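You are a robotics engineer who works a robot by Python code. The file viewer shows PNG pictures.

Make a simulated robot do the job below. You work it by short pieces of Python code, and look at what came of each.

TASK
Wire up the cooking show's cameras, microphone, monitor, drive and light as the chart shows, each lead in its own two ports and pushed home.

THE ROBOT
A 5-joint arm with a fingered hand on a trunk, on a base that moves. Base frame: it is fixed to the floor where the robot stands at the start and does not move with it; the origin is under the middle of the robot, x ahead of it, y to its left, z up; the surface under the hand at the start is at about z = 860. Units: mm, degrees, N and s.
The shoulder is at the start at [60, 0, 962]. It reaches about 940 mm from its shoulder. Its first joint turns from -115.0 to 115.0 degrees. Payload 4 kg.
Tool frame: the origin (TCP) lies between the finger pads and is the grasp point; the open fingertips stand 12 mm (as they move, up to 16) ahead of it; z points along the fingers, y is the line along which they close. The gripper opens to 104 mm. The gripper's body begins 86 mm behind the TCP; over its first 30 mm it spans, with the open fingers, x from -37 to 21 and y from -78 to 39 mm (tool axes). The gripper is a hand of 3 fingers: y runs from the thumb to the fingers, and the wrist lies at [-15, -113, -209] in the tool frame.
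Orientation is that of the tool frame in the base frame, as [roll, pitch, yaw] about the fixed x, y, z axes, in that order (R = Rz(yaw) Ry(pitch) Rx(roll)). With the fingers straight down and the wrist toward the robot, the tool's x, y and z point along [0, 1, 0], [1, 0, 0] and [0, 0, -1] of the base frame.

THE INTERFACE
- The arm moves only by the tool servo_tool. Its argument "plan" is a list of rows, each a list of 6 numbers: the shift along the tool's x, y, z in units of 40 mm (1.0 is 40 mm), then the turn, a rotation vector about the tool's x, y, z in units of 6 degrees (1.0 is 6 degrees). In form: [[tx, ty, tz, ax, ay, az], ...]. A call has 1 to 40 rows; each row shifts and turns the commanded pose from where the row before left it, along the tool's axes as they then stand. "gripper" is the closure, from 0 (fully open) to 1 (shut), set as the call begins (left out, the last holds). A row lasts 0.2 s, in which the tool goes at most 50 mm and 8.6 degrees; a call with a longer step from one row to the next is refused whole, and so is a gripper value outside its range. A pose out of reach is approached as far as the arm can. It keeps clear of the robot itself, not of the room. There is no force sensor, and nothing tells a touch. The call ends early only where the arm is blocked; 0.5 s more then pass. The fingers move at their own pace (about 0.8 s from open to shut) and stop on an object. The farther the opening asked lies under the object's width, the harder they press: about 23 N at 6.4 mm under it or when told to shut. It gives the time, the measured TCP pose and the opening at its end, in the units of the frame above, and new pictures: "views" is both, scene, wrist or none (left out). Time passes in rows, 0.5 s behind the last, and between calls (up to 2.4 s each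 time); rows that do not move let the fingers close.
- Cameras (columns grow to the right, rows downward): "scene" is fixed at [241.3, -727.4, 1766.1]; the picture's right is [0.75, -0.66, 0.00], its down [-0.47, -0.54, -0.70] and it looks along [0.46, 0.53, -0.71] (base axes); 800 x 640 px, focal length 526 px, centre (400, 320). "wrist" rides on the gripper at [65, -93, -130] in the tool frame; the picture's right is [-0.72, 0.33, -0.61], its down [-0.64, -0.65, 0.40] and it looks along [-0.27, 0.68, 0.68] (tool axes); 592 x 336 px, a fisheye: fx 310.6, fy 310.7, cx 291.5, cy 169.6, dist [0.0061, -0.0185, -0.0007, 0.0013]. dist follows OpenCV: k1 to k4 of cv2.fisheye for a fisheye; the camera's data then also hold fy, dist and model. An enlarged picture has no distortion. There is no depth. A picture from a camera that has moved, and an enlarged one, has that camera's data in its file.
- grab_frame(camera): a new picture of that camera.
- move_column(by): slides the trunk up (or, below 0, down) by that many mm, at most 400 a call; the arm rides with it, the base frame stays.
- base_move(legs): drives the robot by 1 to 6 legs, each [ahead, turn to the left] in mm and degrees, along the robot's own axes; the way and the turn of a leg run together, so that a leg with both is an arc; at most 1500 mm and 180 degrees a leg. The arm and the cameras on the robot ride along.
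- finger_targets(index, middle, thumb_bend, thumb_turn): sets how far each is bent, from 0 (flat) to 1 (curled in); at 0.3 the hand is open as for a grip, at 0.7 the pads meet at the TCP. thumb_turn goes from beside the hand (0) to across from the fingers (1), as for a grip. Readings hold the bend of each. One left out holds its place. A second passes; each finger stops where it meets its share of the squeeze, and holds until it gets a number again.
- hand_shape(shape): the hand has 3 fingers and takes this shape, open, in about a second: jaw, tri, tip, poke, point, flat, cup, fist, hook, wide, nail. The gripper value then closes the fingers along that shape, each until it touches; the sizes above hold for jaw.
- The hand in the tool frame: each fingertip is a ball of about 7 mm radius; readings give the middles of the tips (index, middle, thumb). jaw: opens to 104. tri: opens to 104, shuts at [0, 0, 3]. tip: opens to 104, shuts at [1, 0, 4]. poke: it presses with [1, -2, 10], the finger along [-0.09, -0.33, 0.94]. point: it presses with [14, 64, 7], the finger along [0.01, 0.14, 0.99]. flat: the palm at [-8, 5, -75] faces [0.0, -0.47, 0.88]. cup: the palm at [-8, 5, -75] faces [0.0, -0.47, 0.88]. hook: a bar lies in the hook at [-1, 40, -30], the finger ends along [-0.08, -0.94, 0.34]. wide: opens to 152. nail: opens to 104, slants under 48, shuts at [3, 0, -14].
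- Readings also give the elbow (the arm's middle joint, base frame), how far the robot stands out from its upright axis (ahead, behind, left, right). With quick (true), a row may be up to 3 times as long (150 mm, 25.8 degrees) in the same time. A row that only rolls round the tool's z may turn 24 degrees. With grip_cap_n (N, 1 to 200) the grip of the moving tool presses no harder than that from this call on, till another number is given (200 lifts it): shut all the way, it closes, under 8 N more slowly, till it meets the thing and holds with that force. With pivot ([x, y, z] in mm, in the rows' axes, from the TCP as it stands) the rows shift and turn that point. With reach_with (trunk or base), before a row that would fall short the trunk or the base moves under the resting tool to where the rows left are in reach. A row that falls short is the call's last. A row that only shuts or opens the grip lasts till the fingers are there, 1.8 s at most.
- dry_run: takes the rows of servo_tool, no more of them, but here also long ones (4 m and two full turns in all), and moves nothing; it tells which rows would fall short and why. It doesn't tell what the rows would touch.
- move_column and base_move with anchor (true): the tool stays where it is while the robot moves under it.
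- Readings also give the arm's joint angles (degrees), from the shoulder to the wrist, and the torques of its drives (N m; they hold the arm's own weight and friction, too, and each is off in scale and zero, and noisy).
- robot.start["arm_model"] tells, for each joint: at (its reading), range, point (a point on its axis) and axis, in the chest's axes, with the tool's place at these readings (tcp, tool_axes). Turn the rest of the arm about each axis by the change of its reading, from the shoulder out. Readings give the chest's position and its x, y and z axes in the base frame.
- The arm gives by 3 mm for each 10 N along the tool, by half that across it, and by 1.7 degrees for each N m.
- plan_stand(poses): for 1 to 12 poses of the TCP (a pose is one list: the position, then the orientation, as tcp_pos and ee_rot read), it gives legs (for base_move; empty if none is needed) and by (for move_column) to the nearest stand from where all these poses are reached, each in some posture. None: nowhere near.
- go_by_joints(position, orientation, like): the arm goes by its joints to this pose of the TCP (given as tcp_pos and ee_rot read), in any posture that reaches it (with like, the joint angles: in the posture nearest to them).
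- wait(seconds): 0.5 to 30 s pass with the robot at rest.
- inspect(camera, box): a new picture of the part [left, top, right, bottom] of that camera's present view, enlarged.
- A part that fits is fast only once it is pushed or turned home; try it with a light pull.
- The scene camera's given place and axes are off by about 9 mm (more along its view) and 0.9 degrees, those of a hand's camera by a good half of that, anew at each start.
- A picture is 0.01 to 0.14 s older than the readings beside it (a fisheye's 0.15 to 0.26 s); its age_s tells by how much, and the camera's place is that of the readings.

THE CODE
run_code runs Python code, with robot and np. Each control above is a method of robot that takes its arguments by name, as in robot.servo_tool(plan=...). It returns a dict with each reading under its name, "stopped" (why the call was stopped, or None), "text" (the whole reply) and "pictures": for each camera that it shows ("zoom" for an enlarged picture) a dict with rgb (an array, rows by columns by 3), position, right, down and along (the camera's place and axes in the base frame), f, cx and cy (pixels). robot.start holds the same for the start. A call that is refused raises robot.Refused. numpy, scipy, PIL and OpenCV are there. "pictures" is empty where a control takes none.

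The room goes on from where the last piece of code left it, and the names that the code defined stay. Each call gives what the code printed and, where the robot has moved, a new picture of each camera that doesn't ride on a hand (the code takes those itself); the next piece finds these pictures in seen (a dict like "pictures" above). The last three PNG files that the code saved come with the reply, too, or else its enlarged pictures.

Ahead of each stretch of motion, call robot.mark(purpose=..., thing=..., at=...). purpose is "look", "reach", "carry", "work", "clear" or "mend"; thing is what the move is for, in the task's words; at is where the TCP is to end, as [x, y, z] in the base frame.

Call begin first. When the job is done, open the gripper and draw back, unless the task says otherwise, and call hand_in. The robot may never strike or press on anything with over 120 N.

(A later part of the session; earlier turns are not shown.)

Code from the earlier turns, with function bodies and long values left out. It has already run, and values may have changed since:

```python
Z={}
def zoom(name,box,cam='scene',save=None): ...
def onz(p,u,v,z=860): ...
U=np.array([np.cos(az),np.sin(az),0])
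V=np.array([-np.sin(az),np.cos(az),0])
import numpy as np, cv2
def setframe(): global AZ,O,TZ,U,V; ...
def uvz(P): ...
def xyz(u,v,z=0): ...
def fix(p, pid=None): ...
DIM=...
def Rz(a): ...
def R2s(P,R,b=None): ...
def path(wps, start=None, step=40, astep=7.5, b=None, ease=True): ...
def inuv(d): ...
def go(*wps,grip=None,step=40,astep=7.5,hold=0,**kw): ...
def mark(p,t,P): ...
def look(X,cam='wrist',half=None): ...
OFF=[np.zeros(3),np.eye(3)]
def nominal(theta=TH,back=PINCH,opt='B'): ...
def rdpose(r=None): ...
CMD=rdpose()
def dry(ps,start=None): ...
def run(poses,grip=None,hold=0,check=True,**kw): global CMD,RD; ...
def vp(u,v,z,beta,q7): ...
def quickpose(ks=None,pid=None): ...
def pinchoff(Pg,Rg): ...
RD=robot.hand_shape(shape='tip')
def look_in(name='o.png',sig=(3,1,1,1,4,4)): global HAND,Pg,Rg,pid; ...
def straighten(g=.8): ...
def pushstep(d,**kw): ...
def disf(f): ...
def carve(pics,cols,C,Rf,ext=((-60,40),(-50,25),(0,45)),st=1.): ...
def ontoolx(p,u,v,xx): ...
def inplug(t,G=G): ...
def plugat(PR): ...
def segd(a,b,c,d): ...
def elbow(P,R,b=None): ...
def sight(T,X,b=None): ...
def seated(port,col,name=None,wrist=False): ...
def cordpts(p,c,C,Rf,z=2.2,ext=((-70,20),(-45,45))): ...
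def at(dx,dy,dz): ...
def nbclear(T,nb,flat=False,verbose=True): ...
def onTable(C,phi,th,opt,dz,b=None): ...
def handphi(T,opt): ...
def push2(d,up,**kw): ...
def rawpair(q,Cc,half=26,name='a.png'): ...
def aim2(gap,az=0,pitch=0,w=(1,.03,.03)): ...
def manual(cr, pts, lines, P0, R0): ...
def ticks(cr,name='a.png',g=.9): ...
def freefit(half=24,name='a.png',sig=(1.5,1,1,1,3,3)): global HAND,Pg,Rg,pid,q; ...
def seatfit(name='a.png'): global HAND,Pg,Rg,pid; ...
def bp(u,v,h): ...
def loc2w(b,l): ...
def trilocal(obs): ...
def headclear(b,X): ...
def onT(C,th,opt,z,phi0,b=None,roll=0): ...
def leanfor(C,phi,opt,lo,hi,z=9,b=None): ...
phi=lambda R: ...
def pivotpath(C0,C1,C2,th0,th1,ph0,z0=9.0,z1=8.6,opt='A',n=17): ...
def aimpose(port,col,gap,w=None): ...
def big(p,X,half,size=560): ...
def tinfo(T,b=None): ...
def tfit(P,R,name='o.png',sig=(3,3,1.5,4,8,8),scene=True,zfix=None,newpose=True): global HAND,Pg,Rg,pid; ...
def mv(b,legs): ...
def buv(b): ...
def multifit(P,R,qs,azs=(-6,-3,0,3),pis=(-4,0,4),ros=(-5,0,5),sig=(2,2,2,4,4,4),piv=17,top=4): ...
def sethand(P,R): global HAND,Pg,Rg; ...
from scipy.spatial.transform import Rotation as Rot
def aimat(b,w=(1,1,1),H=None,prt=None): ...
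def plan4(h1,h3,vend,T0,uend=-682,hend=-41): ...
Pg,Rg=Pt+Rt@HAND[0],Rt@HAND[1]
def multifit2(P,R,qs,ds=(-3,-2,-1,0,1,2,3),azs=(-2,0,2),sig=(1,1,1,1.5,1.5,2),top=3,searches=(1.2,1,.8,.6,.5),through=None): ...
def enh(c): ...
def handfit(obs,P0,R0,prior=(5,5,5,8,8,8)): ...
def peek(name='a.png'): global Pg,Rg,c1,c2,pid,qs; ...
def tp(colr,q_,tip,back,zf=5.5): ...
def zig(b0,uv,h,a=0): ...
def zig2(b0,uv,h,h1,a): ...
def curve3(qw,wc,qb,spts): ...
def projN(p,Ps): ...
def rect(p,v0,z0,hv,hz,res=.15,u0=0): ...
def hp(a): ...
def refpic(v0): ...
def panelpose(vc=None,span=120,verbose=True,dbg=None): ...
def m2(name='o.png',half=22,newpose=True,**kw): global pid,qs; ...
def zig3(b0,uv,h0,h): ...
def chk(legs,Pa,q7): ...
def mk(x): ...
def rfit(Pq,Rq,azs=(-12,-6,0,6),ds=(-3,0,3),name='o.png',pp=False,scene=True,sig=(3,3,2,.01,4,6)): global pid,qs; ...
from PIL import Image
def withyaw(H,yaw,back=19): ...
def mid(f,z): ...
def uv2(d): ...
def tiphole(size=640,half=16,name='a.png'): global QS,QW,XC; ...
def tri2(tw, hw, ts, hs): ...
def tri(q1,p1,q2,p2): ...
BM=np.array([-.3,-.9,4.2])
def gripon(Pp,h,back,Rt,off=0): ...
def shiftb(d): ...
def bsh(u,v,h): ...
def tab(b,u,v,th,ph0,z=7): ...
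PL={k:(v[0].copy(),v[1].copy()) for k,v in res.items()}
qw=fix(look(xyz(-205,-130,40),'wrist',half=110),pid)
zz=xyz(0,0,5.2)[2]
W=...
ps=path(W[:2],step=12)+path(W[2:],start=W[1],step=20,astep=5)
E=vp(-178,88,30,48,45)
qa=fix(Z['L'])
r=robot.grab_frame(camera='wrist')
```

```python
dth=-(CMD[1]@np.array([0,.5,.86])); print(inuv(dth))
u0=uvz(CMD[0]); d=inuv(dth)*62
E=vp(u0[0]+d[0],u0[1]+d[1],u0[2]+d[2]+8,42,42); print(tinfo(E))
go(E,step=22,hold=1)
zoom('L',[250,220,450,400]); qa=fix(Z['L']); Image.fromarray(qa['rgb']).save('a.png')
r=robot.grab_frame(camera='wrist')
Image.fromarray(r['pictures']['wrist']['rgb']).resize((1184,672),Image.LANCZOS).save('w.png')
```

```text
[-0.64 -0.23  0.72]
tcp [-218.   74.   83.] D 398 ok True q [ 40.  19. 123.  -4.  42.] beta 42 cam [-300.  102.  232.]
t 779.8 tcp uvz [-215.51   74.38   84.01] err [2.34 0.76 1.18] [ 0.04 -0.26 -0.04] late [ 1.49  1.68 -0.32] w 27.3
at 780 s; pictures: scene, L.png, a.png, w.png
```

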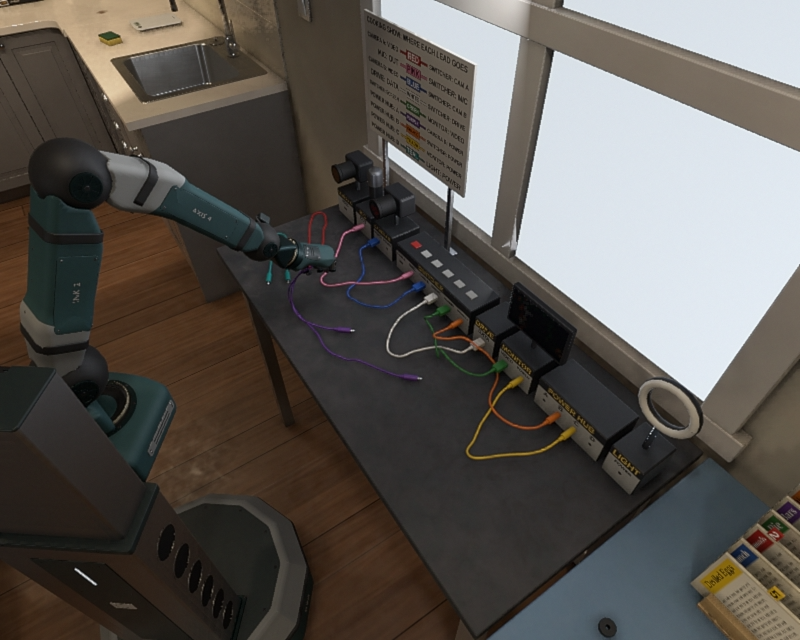

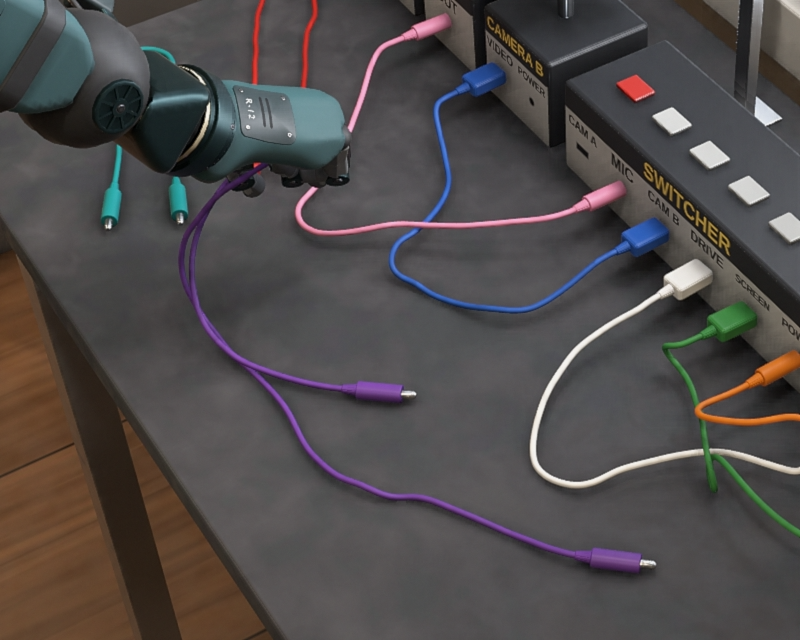

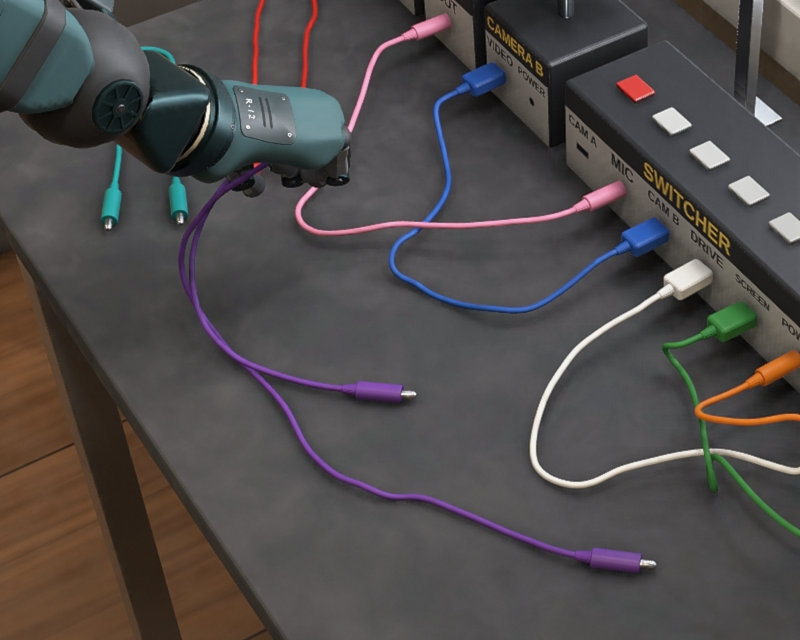

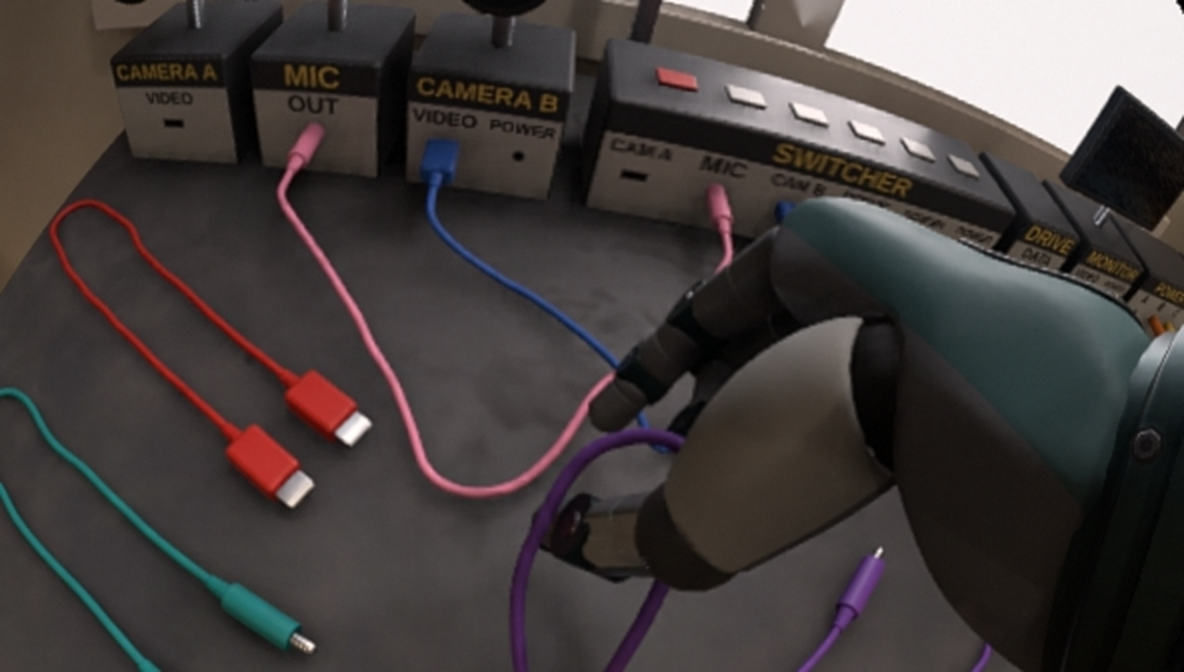

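```python
E=vp(-160,92,80,24,0); print(tinfo(E))
go(E,step=20,astep=7,grip=.45,hold=2)
zoom('L',[250,220,450,400]); qa=fix(Z['L']); Image.fromarray(qa['rgb']).save('a.png')
r=robot.grab_frame(camera='wrist')
Image.fromarray(r['pictures']['wrist']['rgb']).resize((1184,672),Image.LANCZOS).save('w.png')
```

```text
tcp [-160.   92.   80.] D 547 ok True q [38. 34. 89. 32.  0.] beta 24 cam [-236.  138.  228.]
t 781.9 tcp uvz [-158.41   92.98   80.41] err [1.59 0.98 0.41] [-0.11  0.11  0.13] late [-0.45  0.59 -0.92] w 57.7
at 782 s; pictures: scene, L.png, a.png, w.png
```

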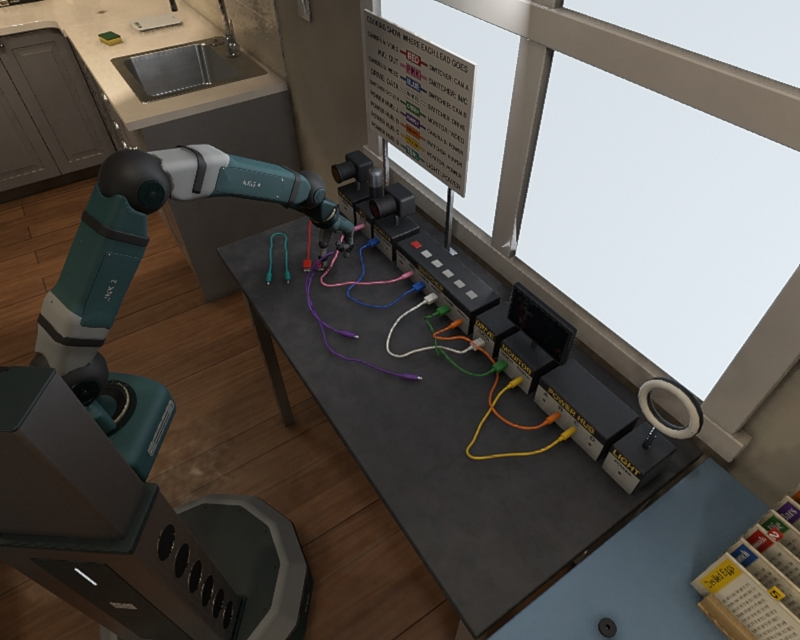

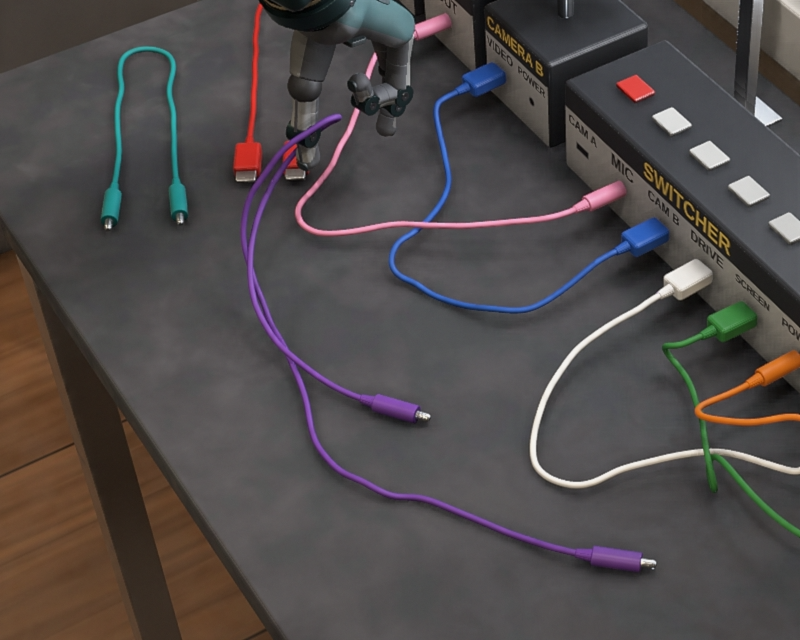

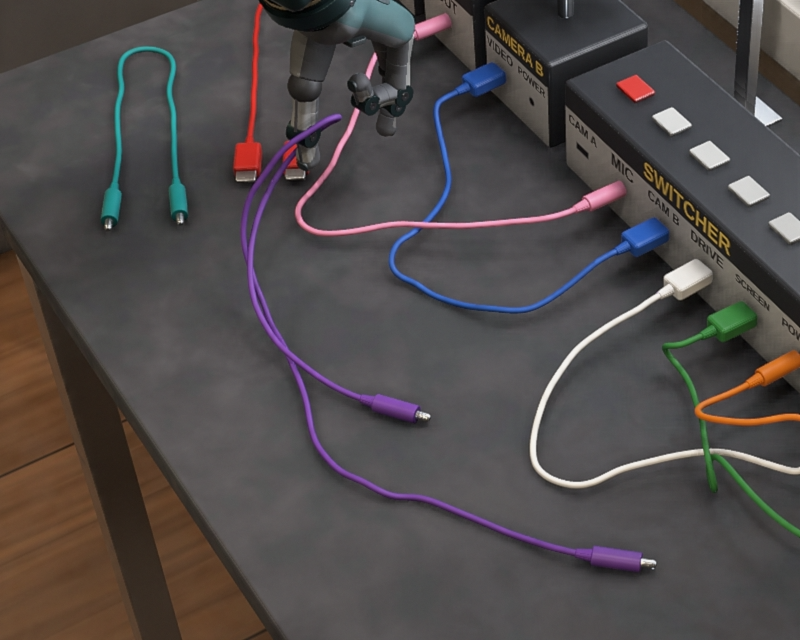

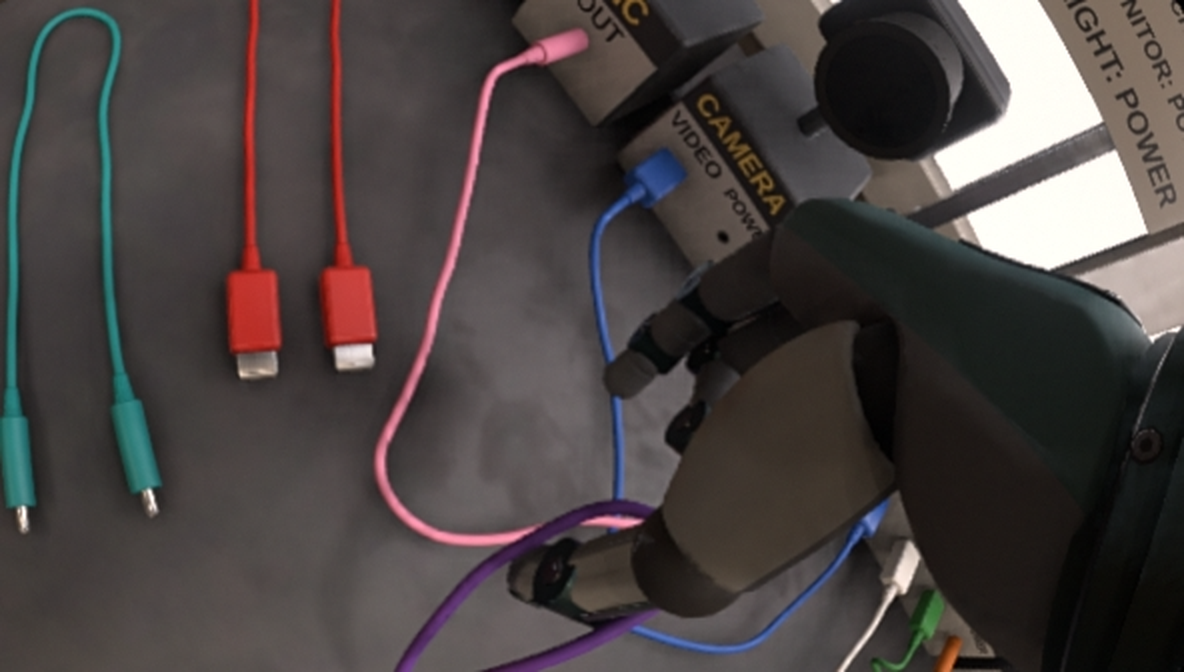

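```python
pid=quickpose()
Pw,Rw=rdpose(); Xt=Pw+Rw@(np.array(RD['fingertips'][2])+np.array([0,-3,-22]))
print(RD['fingertips'],uvz(Xt))
qw=fix(look(Xt,'wrist',half=75),pid); qsn=fix(look(Xt,'scene',half=33))
Image.fromarray((255*(qw['rgb']/255.)**.6).astype(np.uint8)).save('a.png'); Image.fromarray(qsn['rgb']).save('b.png')
```

```text
pose 244 1 ports, dp [ 0.64 -0.35  0.88 -0.01 -0.05 -0.01] max res 0.1
[[-1.1, 36.4, 3.6], [-9.1, -3.4, -46.9], [-0.4, -37.0, 3.1]] [-191.82   83.72  107.9 ]
at 782 s; pictures: a.png, b.png
```

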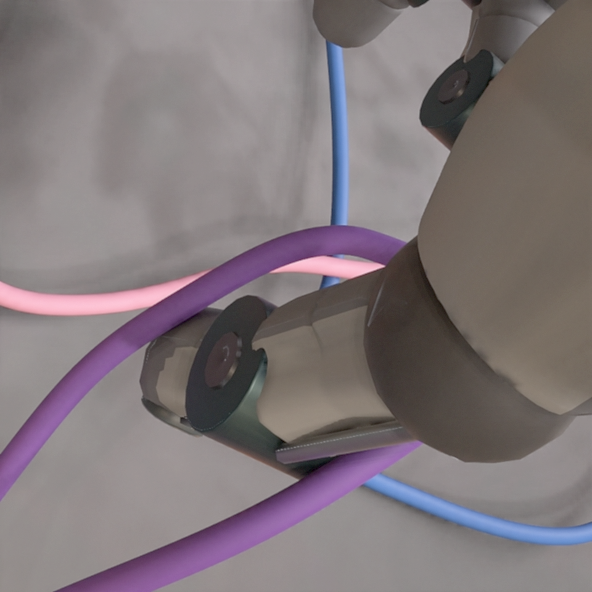

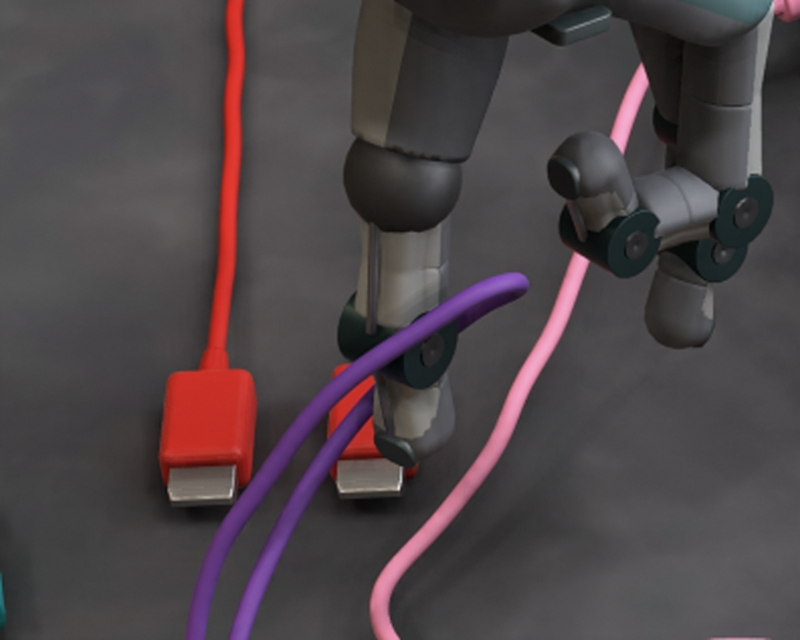

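```python
E=vp(-150,104,122,5,16); print(tinfo(E))
go(E,step=30,astep=8,hold=2)
zoom('L',[250,190,450,370]); qa=fix(Z['L']); Image.fromarray(qa['rgb']).save('a.png')
r=robot.grab_frame(camera='wrist')
Image.fromarray(r['pictures']['wrist']['rgb']).resize((1184,672),Image.LANCZOS).save('w.png')
```

```text
tcp [-150.  104.  122.] D 640 ok True q [38. 47. 59. 69. 16.] beta 5 cam [-159.  164.  284.]
t 783.5 tcp uvz [-149.32  104.26  122.22] err [0.68 0.26 0.22] [ 0.06 -0.14 -0.16] late [ 1.23  0.65 -0.21] w 57.7
at 783 s; pictures: scene, L.png, a.png, w.png
```

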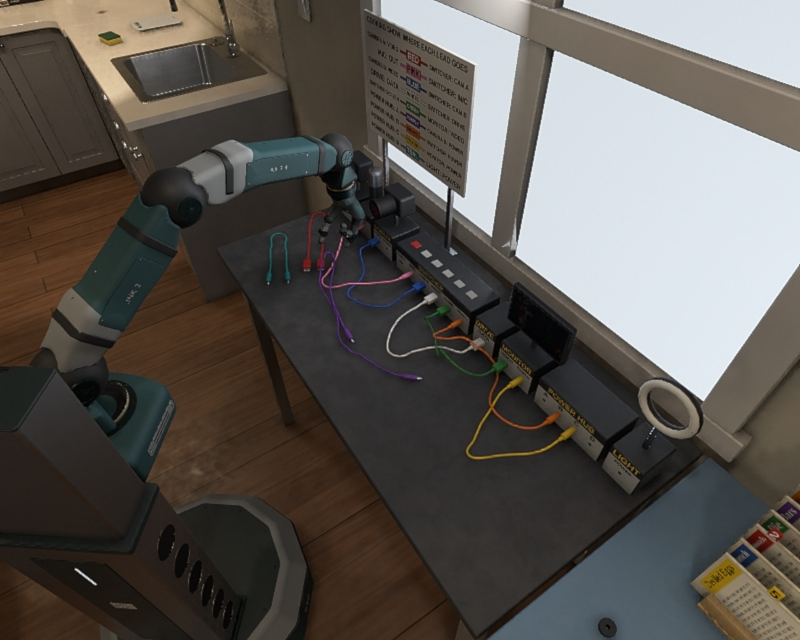

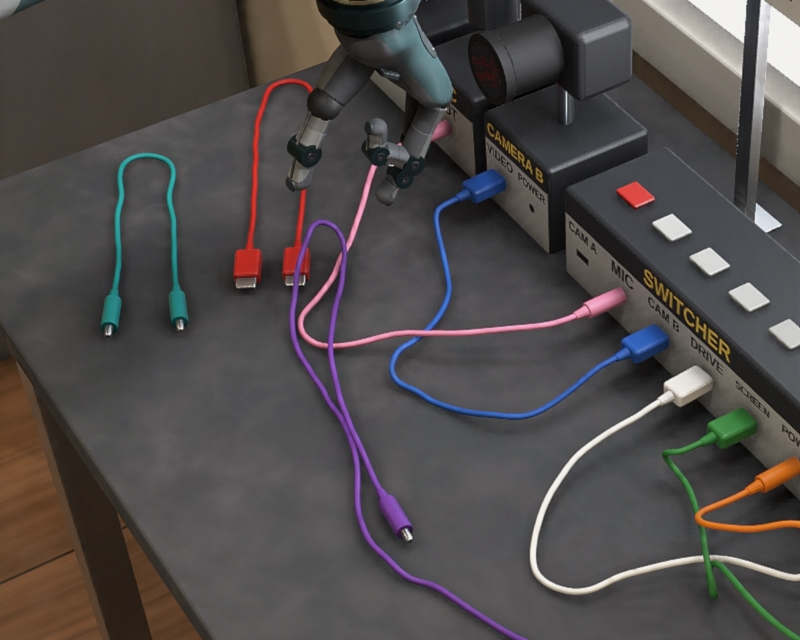

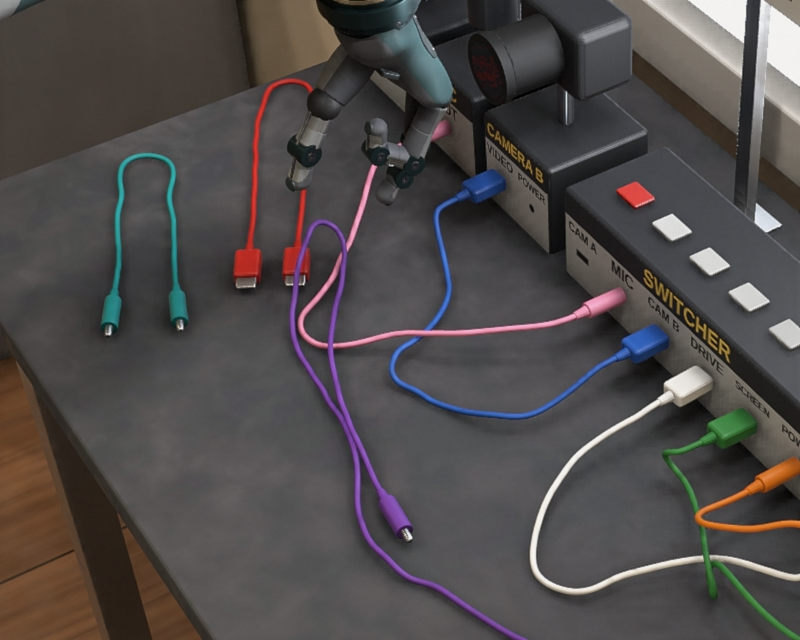

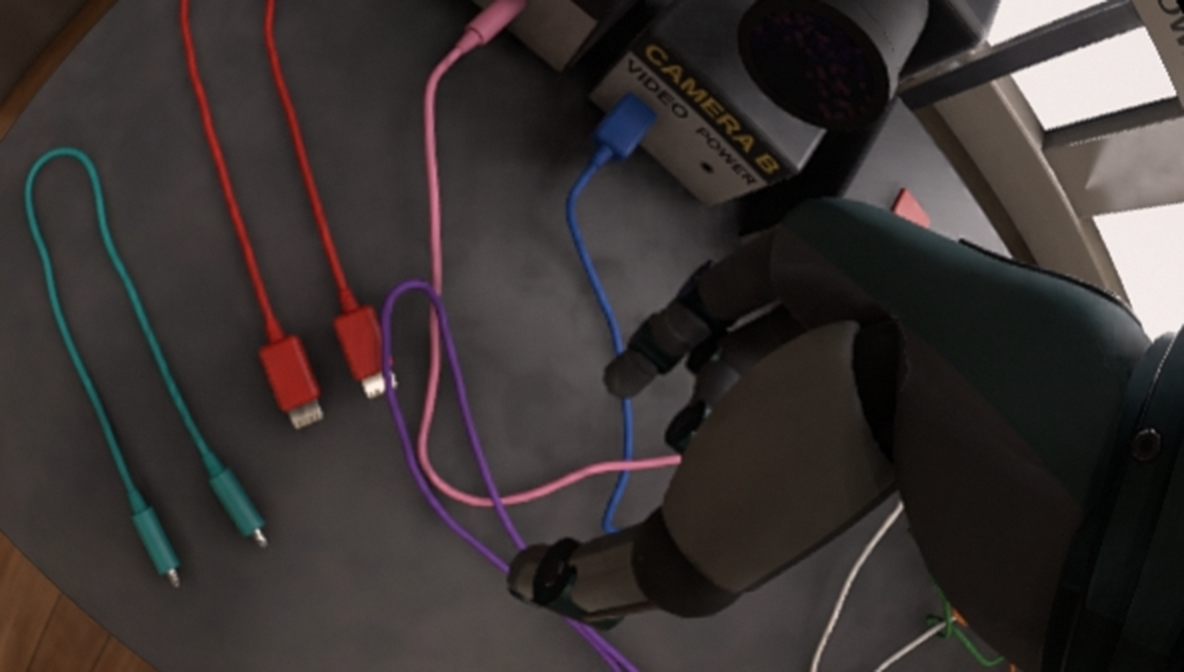

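```python
pid=quickpose()
Xc=xyz(-165,160,10)
qw=fix(look(Xc,'wrist',half=55),pid); qsn=fix(look(Xc,'scene',half=40))
Image.fromarray((255*(qw['rgb']/255.)**.7).astype(np.uint8)).save('a.png'); Image.fromarray(qsn['rgb']).save('b.png')
```

```text
pose 245 1 ports, dp [ 0.76  0.08  0.43 -0.   -0.04  0.01] max res 0.1
at 783 s; pictures: a.png, b.png
```

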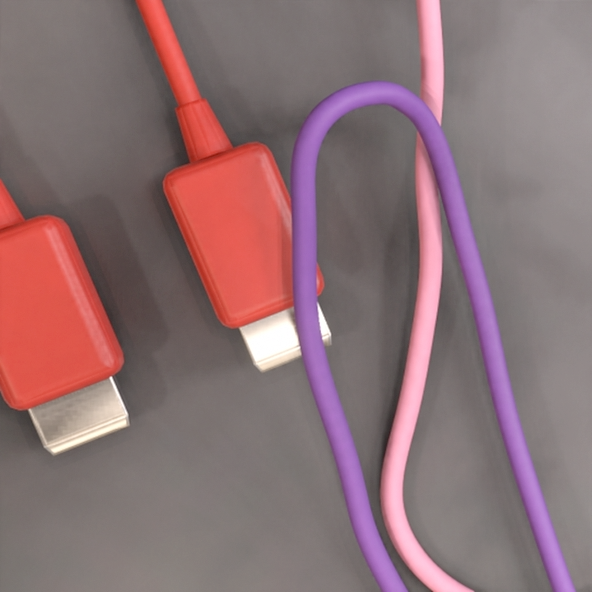

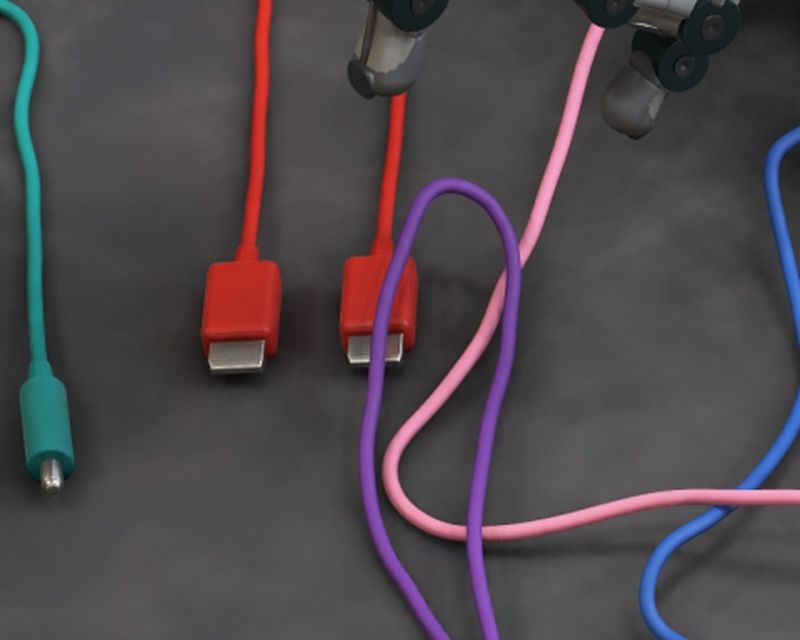

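```python
def poly(pts,n=20):
    pts=np.array(pts,float); k=len(pts)-1
    return np.array([np.interp(np.linspace(0,k,k*n+1),np.arange(k+1),pts[:,j]) for j in (0,1)]).T
print('apex',uvz(tri(qw,(378,92),qsn,(452,186))))
print(curve3(qw,poly([(378,92),(330,108),(306,150),(304,250),(312,350),(345,460),(385,570)]),qsn,[(420,205),(398,265),(380,335),(368,440),(385,545)]))
print(curve3(qw,poly([(378,92),(415,108),(447,170),(475,280),(505,420),(558,580)]),qsn,[(490,203),(513,260),(505,360),(478,480),(483,600)]))
print(curve3(qw,poly([(430,0),(428,150),(430,260),(412,380),(392,490),(410,560),(460,595)]),qsn,[(575,100),(530,240),(480,335),(405,435),(395,495),(440,530)]))
```

```text
apex [-135.22  175.74   33.8 ]
[[-148.0, 177.0, 32.0, np.float64(0.6)], [-161.0, 167.0, 24.0, np.float64(0.3)], [-174.0, 154.0, 16.0, np.float64(0.0)], [-192.0, 127.0, 8.0, np.float64(0.0)], [-204.0, 98.0, 0.0, np.float64(111.8)]]
[[-137.0, 157.0, 41.0, np.float64(0.2)], [-128.0, 168.0, 10.0, np.float64(0.7)], [-147.0, 138.0, 6.0, np.float64(0.5)], [-175.0, 100.0, 6.0, np.float64(0.0)], [-193.0, 66.0, 0.0, np.float64(134.7)]]
[[-102.0, 174.0, 48.0, np.float64(98.2)], [-121.0, 171.0, 11.0, np.float64(0.7)], [-148.0, 148.0, 8.0, np.float64(0.9)], [-181.0, 130.0, 2.0, np.float64(0.3)], [-193.0, 112.0, 2.0, np.float64(0.2)], [-189.0, 95.0, -0.0, np.float64(52.6)]]
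at 783 s; pictures: none, as the robot has not moved
```

```python
OFF[0]*=0;OFF[1]=np.eye(3)
def idx_at(u,v,z,beta,q7):
    T=vp(u,v,z,beta,q7)
    for k in range(3):
        tip=uvz(T[0]+T[1]@np.array([0,18.5,3.7])); uu=uvz(T[0])
        T=vp(uu[0]+u-tip[0],uu[1]+v-tip[1],uu[2]+z-tip[2],beta,q7)
    return T
A0=idx_at(-200,138,50,30,5); A1=idx_at(-203,142,9.5,36,0); A2=idx_at(-146,122,9.5,36,0); A3=idx_at(-175,128,60,40,10)
for T in (A0,A1,A2,A3): print(tinfo(T),uvz(T[0]+T[1]@np.array([0,-18.5,3.7])).round(0))
mark('mend','purple lead, loop lying on the red plug',A2[0])
ps=path([A0,A1],step=24)+path([A2],start=A1,step=16)+path([A3],start=A2,step=22)
run(ps,grip=.78,hold=1)
pid=quickpose()
Xc=xyz(-165,160,10)
qsn=fix(look(Xc,'scene',half=55)); Image.fromarray(qsn['rgb']).save('b.png')
r=robot.grab_frame(camera='wrist')
Image.fromarray(r['pictures']['wrist']['rgb']).resize((1184,672),Image.LANCZOS).save('w.png')
```

```text
tcp [-217.  133.   56.] D 477 ok True q [ 33.  28. 106.  16.   5.] beta 30 cam [-307.  168.  199.] [-235.  128.   55.]
tcp [-220.  136.   14.] D 450 ok True q [ 32.  31. 112.   1.   0.] beta 36 cam [-328.  163.  145.] [-238.  129.   10.]
tcp [-164.  117.   14.] D 496 ok True q [ 36.  37. 102.   6.   0.] beta 36 cam [-270.  151.  145.] [-181.  111.   10.]
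tcp [-193.  124.   63.] D 456 ok True q [ 35.  27. 111.   2.  10.] beta 40 cam [-300.  155.  195.] [-211.  122.   58.]
t 787.2 tcp uvz [-192.99  123.88   61.59] err [ 0.29 -0.44 -1.26] [-0.04  0.1  -0.02] late [ 0.86  1.29 -0.74] w 23.6 
 pose 246 1 ports, dp [ 0.07 -0.04  0.11  0.   -0.01 -0.01] max res 0.0
at 787 s; pictures: scene, b.png, w.png
```

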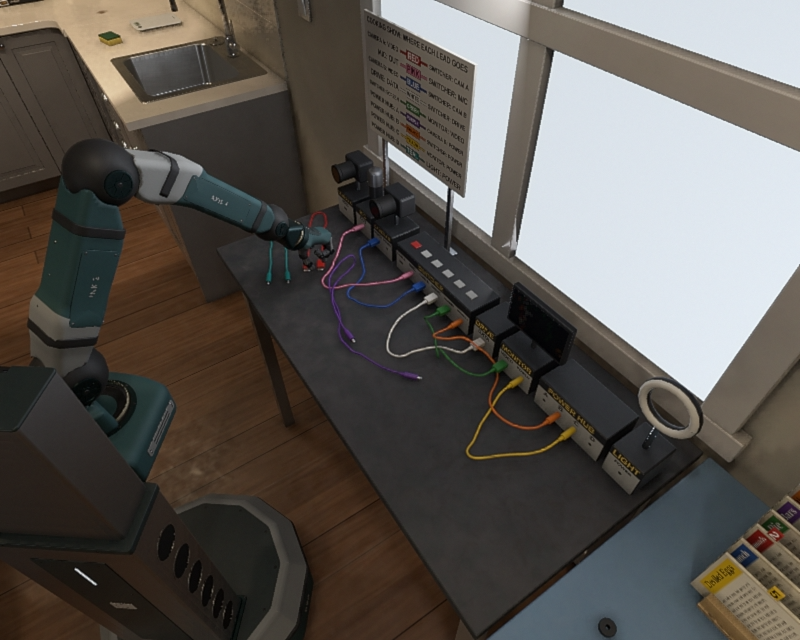

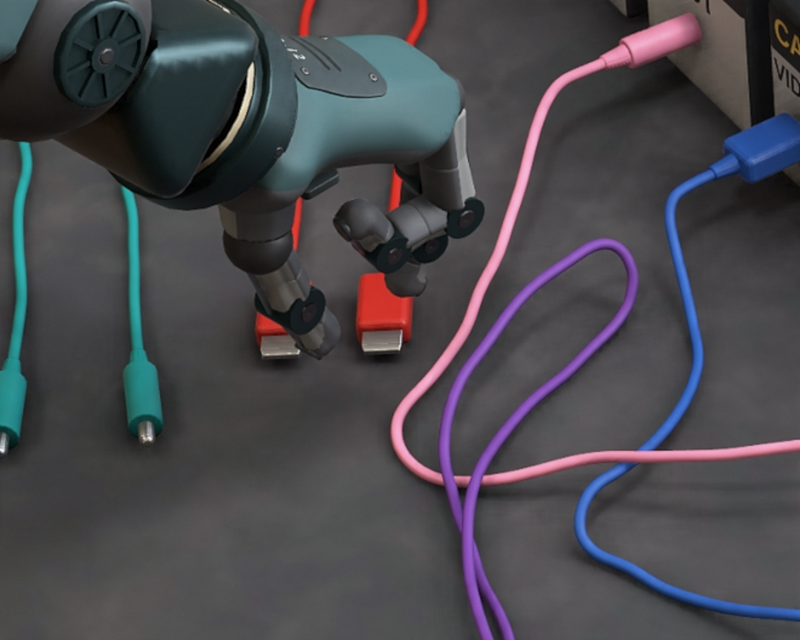

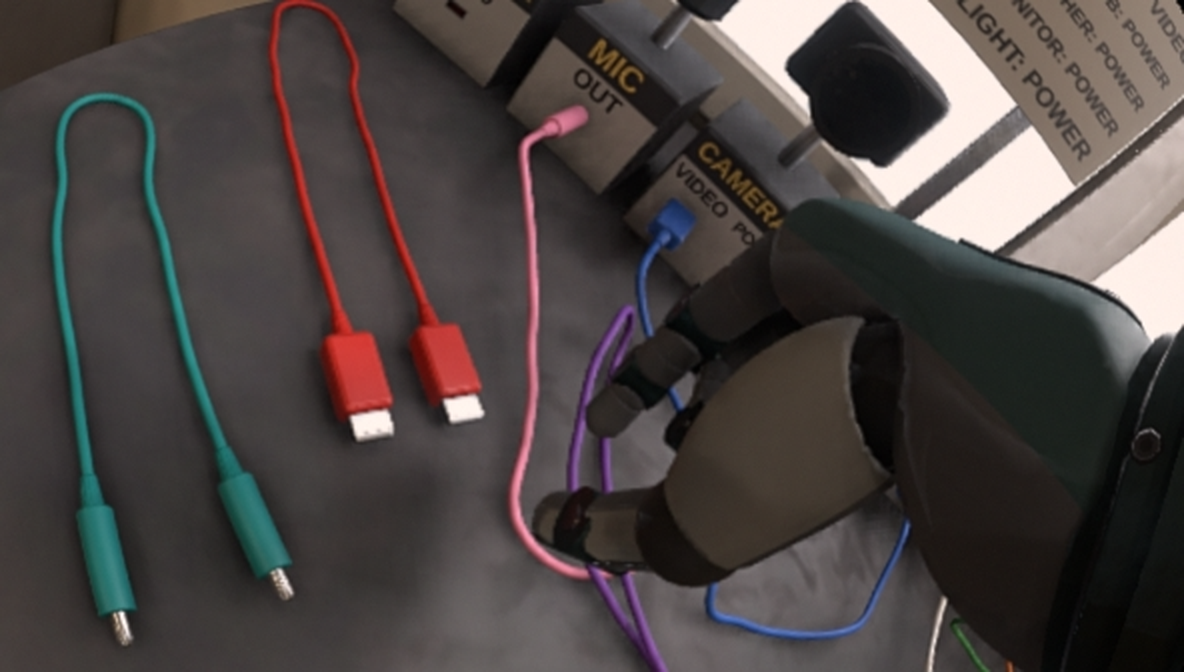

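```python
col='teal'
rfit(*PL['T1'],azs=(-2,0,2),ds=(-1,0,1),sig=(1.5,1.5,1,.01,1,2))
T1P=(Pg.copy(),Rg.copy())
print(nominal(45,19,'B'))
for th in (35,42,50):
    HAND=nominal(th,19,'B')
    for prt in ('hubD','light'):
        try: print(th,prt,tinfo(aimpose(prt,'teal',-9,(1,.05,.05))))
        except Exception as ex: print(ex)
```

```text
pose 247 1 ports, dp [ 0.07 -0.04  0.11  0.   -0.01 -0.01] max res 0.0
   n [86, 87] inl [85, 50] med [0.08, 0.28] uvz [-307.59  191.56    3.39] az -119.5 pitch 1.0 roll 0.0
   n [86, 87] inl [84, 50] med [0.07, 0.28] uvz [-307.6   191.57    3.38] az -119.6 pitch 1.0 roll -0.0
uvz [-307.59  191.56    3.39] az -119.5 pitch 1.0 roll 0.0  in hand: lean -9.7 yaw -39.5 [  80.2 -103.5   63.3]
 tips (back, y, above axis) [[9.8, 121.6, 44.6], [-16.1, 82.8, 45.3]]
[[1.5, 18.1, 4.5], [-8.8, -4.1, -47.1], [0.0, -20.7, 3.6]] [0.61, 0.93, 0.62, 1.0] 23.6
(array([12.46, -0.8 , 18.61]), array([[ 0.71,  0.  ,  0.71],
       [ 0.  , -1.  ,  0.  ],
       [ 0.71,  0.  , -0.71]]))
 aim uvz [   0.02 -597.56   30.01] az 15.5 pitch 0.9 roll -4.2 710
35 hubD tcp [ -21. -604.   35.] D 710 ok False q [91. 86. 13. 28. 47.] beta 53 cam [ -72. -510.  170.]
 aim uvz [   0.03 -667.77   30.26] az 15.5 pitch -0.7 roll -10.0 746
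35 light tcp [ -21. -673.   35.] D 746 ok False q [95. 86. 13. 24. 41.] beta 57 cam [ -72. -566.  160.]
 aim uvz [   0.03 -597.7    30.11] az 13.9 pitch -0.2 roll -10.0 691
42 hubD tcp [ -21. -603.   35.] D 691 ok True q [91. 80. 28. 10. 49.] beta 61 cam [ -87. -499.  156.]
 aim uvz [   0.03 -667.87   30.43] az 13.7 pitch -2.3 roll -18.2 726
42 light tcp [ -21. -672.   36.] D 726 ok False q [94. 89. 13. 11. 41.] beta 67 cam [ -87. -552.  140.]
 aim uvz [   0.04 -596.7    31.8 ] az 4.7 pitch -10.9 roll -74.7 693
50 hubD tcp [ -22. -595.   38.] D 693 ok False q [ 90.  96.  26. -54.   1.] beta 112 cam [-104. -453.  -18.]
 aim uvz [   0.03 -667.3    31.54] az 7.2 pitch -9.2 roll -62.0 719
50 light tcp [ -22. -667.   38.] D 719 ok False q [ 94.  99.  13. -34.  14.] beta 102 cam [-103. -515.   23.]
at 787 s; pictures: o.png
```

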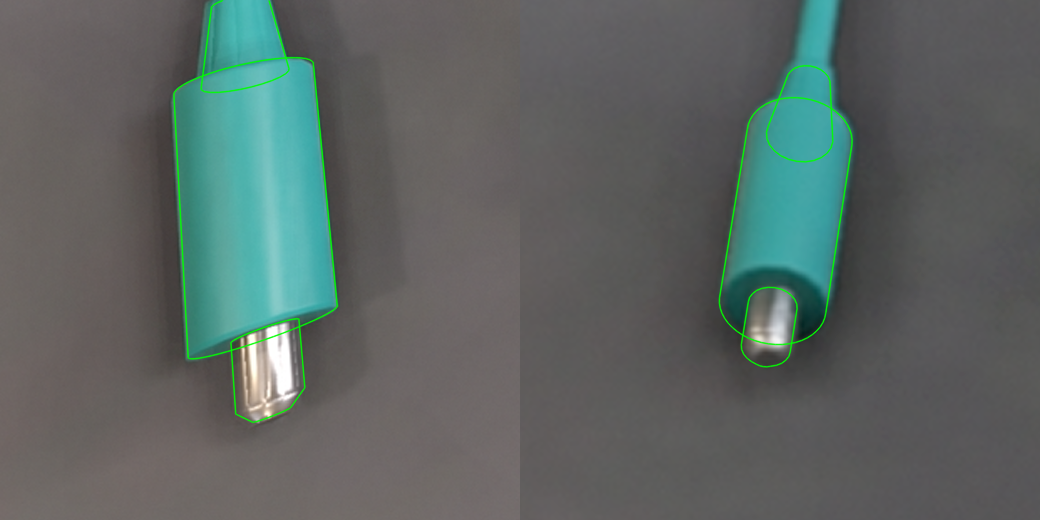

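```python
P1=xyz(-307.1,189.4,5.3); R1_=Rz(AZ-119)
C0=(P1-17*R1_[:,0])[:2]
OFF[0]*=0;OFF[1]=np.eye(3)
G=onT(C0-(.5*U+.3*V)[:2],-55,'A',5.2,-115); sG=R2s(*G); ug=uvz(G[0]); print(tinfo(G),handphi(G,'A'))
PRE=vp(ug[0]-1,ug[1]-3,ug[2]+24,sG[0],sG[1])
mark('reach','teal lead, plug for the light',G[0])
ps=path([vp(-270,175,62,55,52),PRE],step=30,astep=8)+path([G],start=PRE,step=10)
run(ps,hold=2)
rfit(P1,R1_,azs=(-2,0,2),ds=(-2,0,2),sig=(2,2,1,.01,1,3),scene=False)
```

```text
tcp [-300.  202.    9.] D 324 ok True q [ 25.  37. 137. -57.  67.] beta 63 cam [-411.  166.  136.] -109.30951496856574
t 790.7 tcp uvz [-298.53  202.52   11.59] err [1.13 0.92 2.92] [ 0.21 -0.16 -0.15] late [0.09 1.   2.25] w 26.4 
 pose 248 3 ports, dp [ 0.56 -1.08 -0.76 -0.04  0.07 -0.06] max res 0.3
   n [57] inl [55] med [0.03] uvz [-305.52  191.09    3.61] az -119.7 pitch 0.7 roll -0.0
   n [57] inl [55] med [0.03] uvz [-305.44  191.09    3.51] az -119.6 pitch 0.6 roll 0.0
uvz [-305.52  191.09    3.61] az -119.7 pitch 0.7 roll -0.0  in hand: lean -55.9 yaw -10.2 [-13.   -3.8  -6.1]
 tips (back, y, above axis) [[20.5, 21.9, 6.1], [12.1, -15.4, 7.0]]
[[1.5, 18.1, 4.5], [-8.8, -4.1, -47.1], [1.2, -19.2, 2.5]] [0.61, 0.93, 0.6, 1.0] 26.4
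at 791 s; pictures: scene, o.png
```

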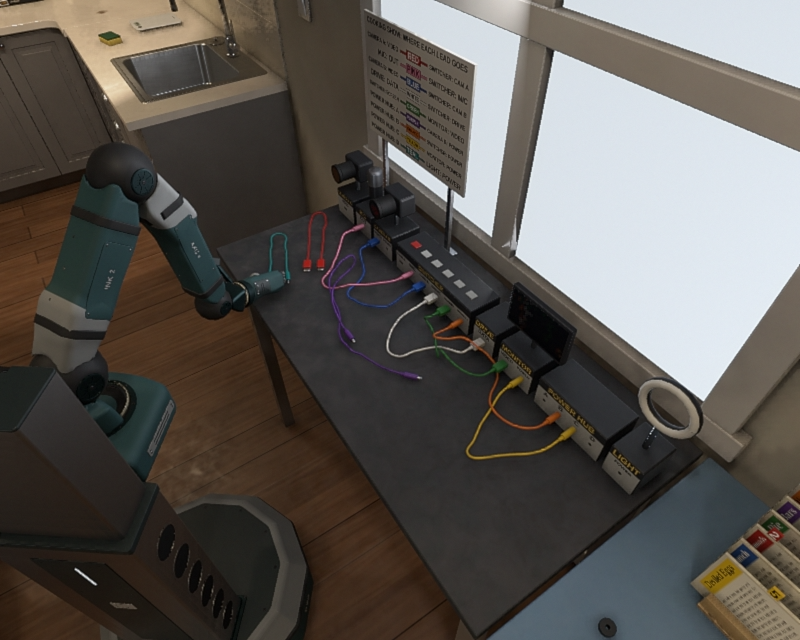

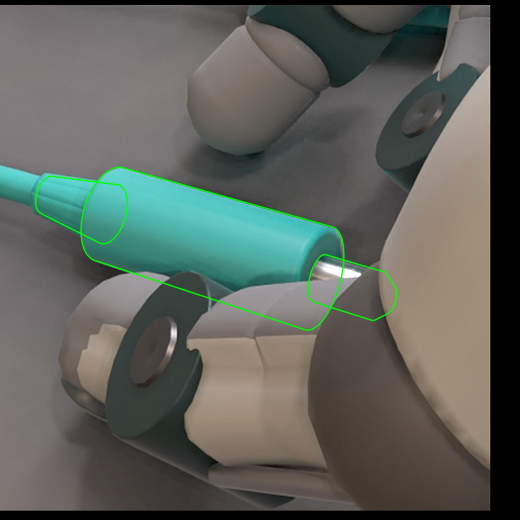

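```python
print(RD['joint torques'])
DIM['dc']['L']=29.6
from scipy.interpolate import CubicSpline
def dragpath(pts,ths,zs,ph0,step=24,amax=7.5,opt='A'):
    pts=np.array(pts,float); d=np.r_[0,np.cumsum(np.linalg.norm(np.diff(pts,axis=0),axis=1)+1e-3)]
    from scipy.interpolate import PchipInterpolator as PI
    cs=PI(d,pts); ss=np.linspace(0,d[-1],160); out=[]; ph=ph0
    for s_ in ss:
        p=cs(s_); T=onT(xyz(p[0],p[1],0)[:2],float(PI(d,ths)(s_)),opt,float(np.interp(s_,d,zs)),ph); ph=handphi(T,opt); out.append(T)
    c=np.r_[0,np.cumsum([max(np.linalg.norm(b_[0]-a_[0])/step,np.degrees(Rot.from_matrix(a_[1].T@b_[1]).magnitude())/amax) for a_,b_ in zip(out,out[1:])])]
    n=int(np.ceil(c[-1]+1.5)); w=np.ones(n); w[0]=.35; w[1]=.75; w[-1]=.35; t=np.cumsum(w)/w.sum()*c[-1]
    res_=[]; ph=ph0
    for tt in t:
        s_=np.interp(tt,c,ss); p=cs(s_); T=onT(xyz(p[0],p[1],0)[:2],float(PI(d,ths)(s_)),opt,float(np.interp(s_,d,zs)),ph); ph=handphi(T,opt); res_.append(T)
    return res_
c0=uvz(np.append(C0,0))[:2]
pts=[c0,(-305,190),(-322,140),(-333,40),(-335,-100),(-332,-250),(-322,-400),(-298,-530),(-262,-622)]
ths=[-55,-42,-28,-14,2,17,32,44,50]
dp_=dragpath(pts,ths,[5.6,5.6,5.8,6,6.2,6.2,6.2,6.2,6.2],-110,step=26)
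for p in dp_[::3]+dp_[-1:]: print('%.0f'%handphi(p,'A'),tinfo(p))
print(len(dp_),dry(dp_[:40])[:100])
```

```text
[0.3, -9.82, 1.11, -1.26, 0.06, -0.31, -0.21]
-109 tcp [-300.  200.    9.] D 324 ok True q [ 25.  35. 137. -53.  65.] beta 61 cam [-410.  168.  139.]
-101 tcp [-314.  166.   10.] D 322 ok True q [ 27.  26. 137. -32.  48.] beta 48 cam [-410.  165.  153.]
-97 tcp [-329.   92.   10.] D 302 ok True q [ 34.  19. 141. -22.  32.] beta 42 cam [-420.  117.  154.]
-95 tcp [-333.   16.   10.] D 292 ok True q [ 43.  16. 143. -17.  18.] beta 38 cam [-423.   62.  150.]
-93 tcp [-334.  -60.   10.] D 290 ok True q [ 53.  15. 143. -15.   4.] beta 37 cam [-425.    4.  143.]
-92 tcp [-334. -136.   10.] D 295 ok True q [ 62.  15. 142. -15. -10.] beta 37 cam [-425.  -56.  133.]
-91 tcp [-332. -213.   10.] D 310 ok True q [ 71.  17. 140. -16. -22.] beta 39 cam [-424. -118.  121.]
-91 tcp [-330. -289.    9.] D 332 ok True q [ 79.  21. 136. -18. -33.] beta 42 cam [-422. -180.  108.]
-91 tcp [-324. -365.    9.] D 362 ok True q [ 86.  25. 130. -21. -42.] beta 46 cam [-417. -245.   92.]
-91 tcp [-316. -440.    8.] D 401 ok True q [ 92.  31. 122. -23. -51.] beta 50 cam [-408. -311.   76.]
-91 tcp [-300. -515.    8.] D 449 ok True q [ 96.  38. 112. -24. -57.] beta 54 cam [-392. -378.   60.]
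-91 tcp [-276. -587.    8.] D 509 ok True q [ 98.  46.  99. -22. -62.] beta 58 cam [-367. -445.   47.]
-91 tcp [-261. -618.    8.] D 538 ok True q [ 99.  50.  91. -20. -63.] beta 59 cam [-352. -475.   42.]
36 every row is in reach
at 791 s; pictures: scene
```

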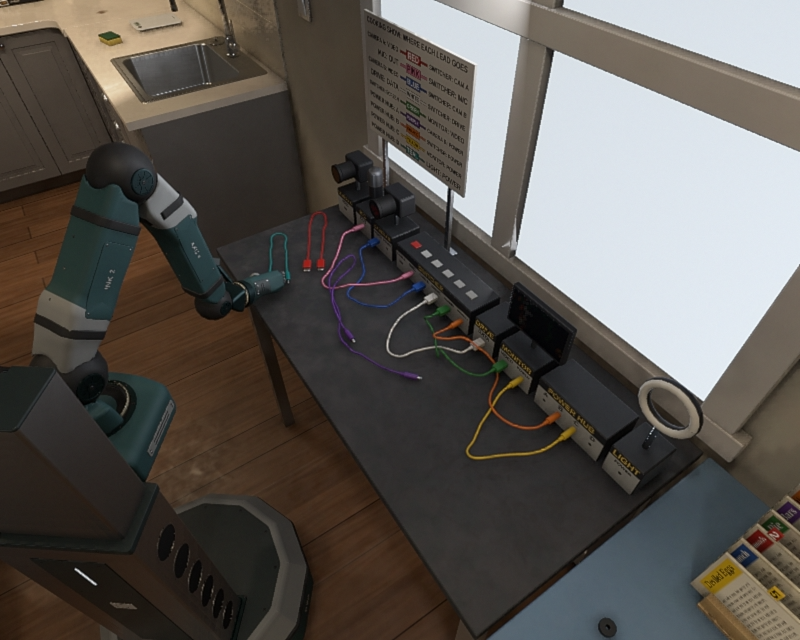

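```python
run([],grip=1,hold=1,grip_cap_n=5)
ft=np.array(RD['fingertips']); sep=ft[0,1]-ft[2,1]; print(ft,sep)
if 17<sep<27:
    mark('carry','teal lead, plug slid toward the light',dp_[-1][0])
    run(dp_[:12],check=False,grip_cap_n=3.5,hold=1)
    ph_=handphi(CMD,'A'); h=Rz(AZ+ph_-5); Pw,Rw=rdpose()
    Pq=Pw+Rw@BM+19*h[:,0]; Pq[2]=xyz(0,0,5)[2]
    rfit(Pq,h,azs=(-10,-5,0,5),ds=(-8,-4,0,4,8),sig=(3,3,1,.01,3,8))
```

```text
t 791.6 tcp uvz [-298.61  202.09   11.42] err [1.05 0.49 2.76] [ 0.16 -0.14 -0.16] late [0.04 0.97 2.29] w 17.3 
[[  0.9  12.3   3.1]
 [ -9.   -2.2 -53.9]
 [  1.9 -12.6   1.7]] 24.9
t 794.7 tcp uvz [-333.52  -34.08   13.49] err [0.45 0.75 3.37] [ 0.09 -0.18 -0.11] late [0.07 0.4  0.66] w 11.3 
 pose 249 0 ports, dp [0. 0. 0. 0. 0. 0.] max res 0.0
   n [31, 36] inl [26, 25] med [0.08, 0.2] uvz [-331.84  -53.76    2.77] az -89.7 pitch -0.7 roll 0.0
   n [31, 35] inl [26, 24] med [0.08, 0.17] uvz [-332.06  -53.72    3.05] az -90.5 pitch 0.2 roll -0.0
uvz [-331.84  -53.76    2.77] az -89.7 pitch -0.7 roll 0.0  in hand: lean -4.3 yaw 4.0 [-20.4   2.9   9. ]
 tips (back, y, above axis) [[20.2, 7.4, 7.3], [23.0, -13.5, 8.4]]
[[0.8, 10.3, 3.3], [-8.7, -4.2, -54.6], [2.3, -10.6, 2.3]] [0.68, 0.97, 0.66, 1.0] 11.3
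at 795 s; pictures: scene, o.png
```

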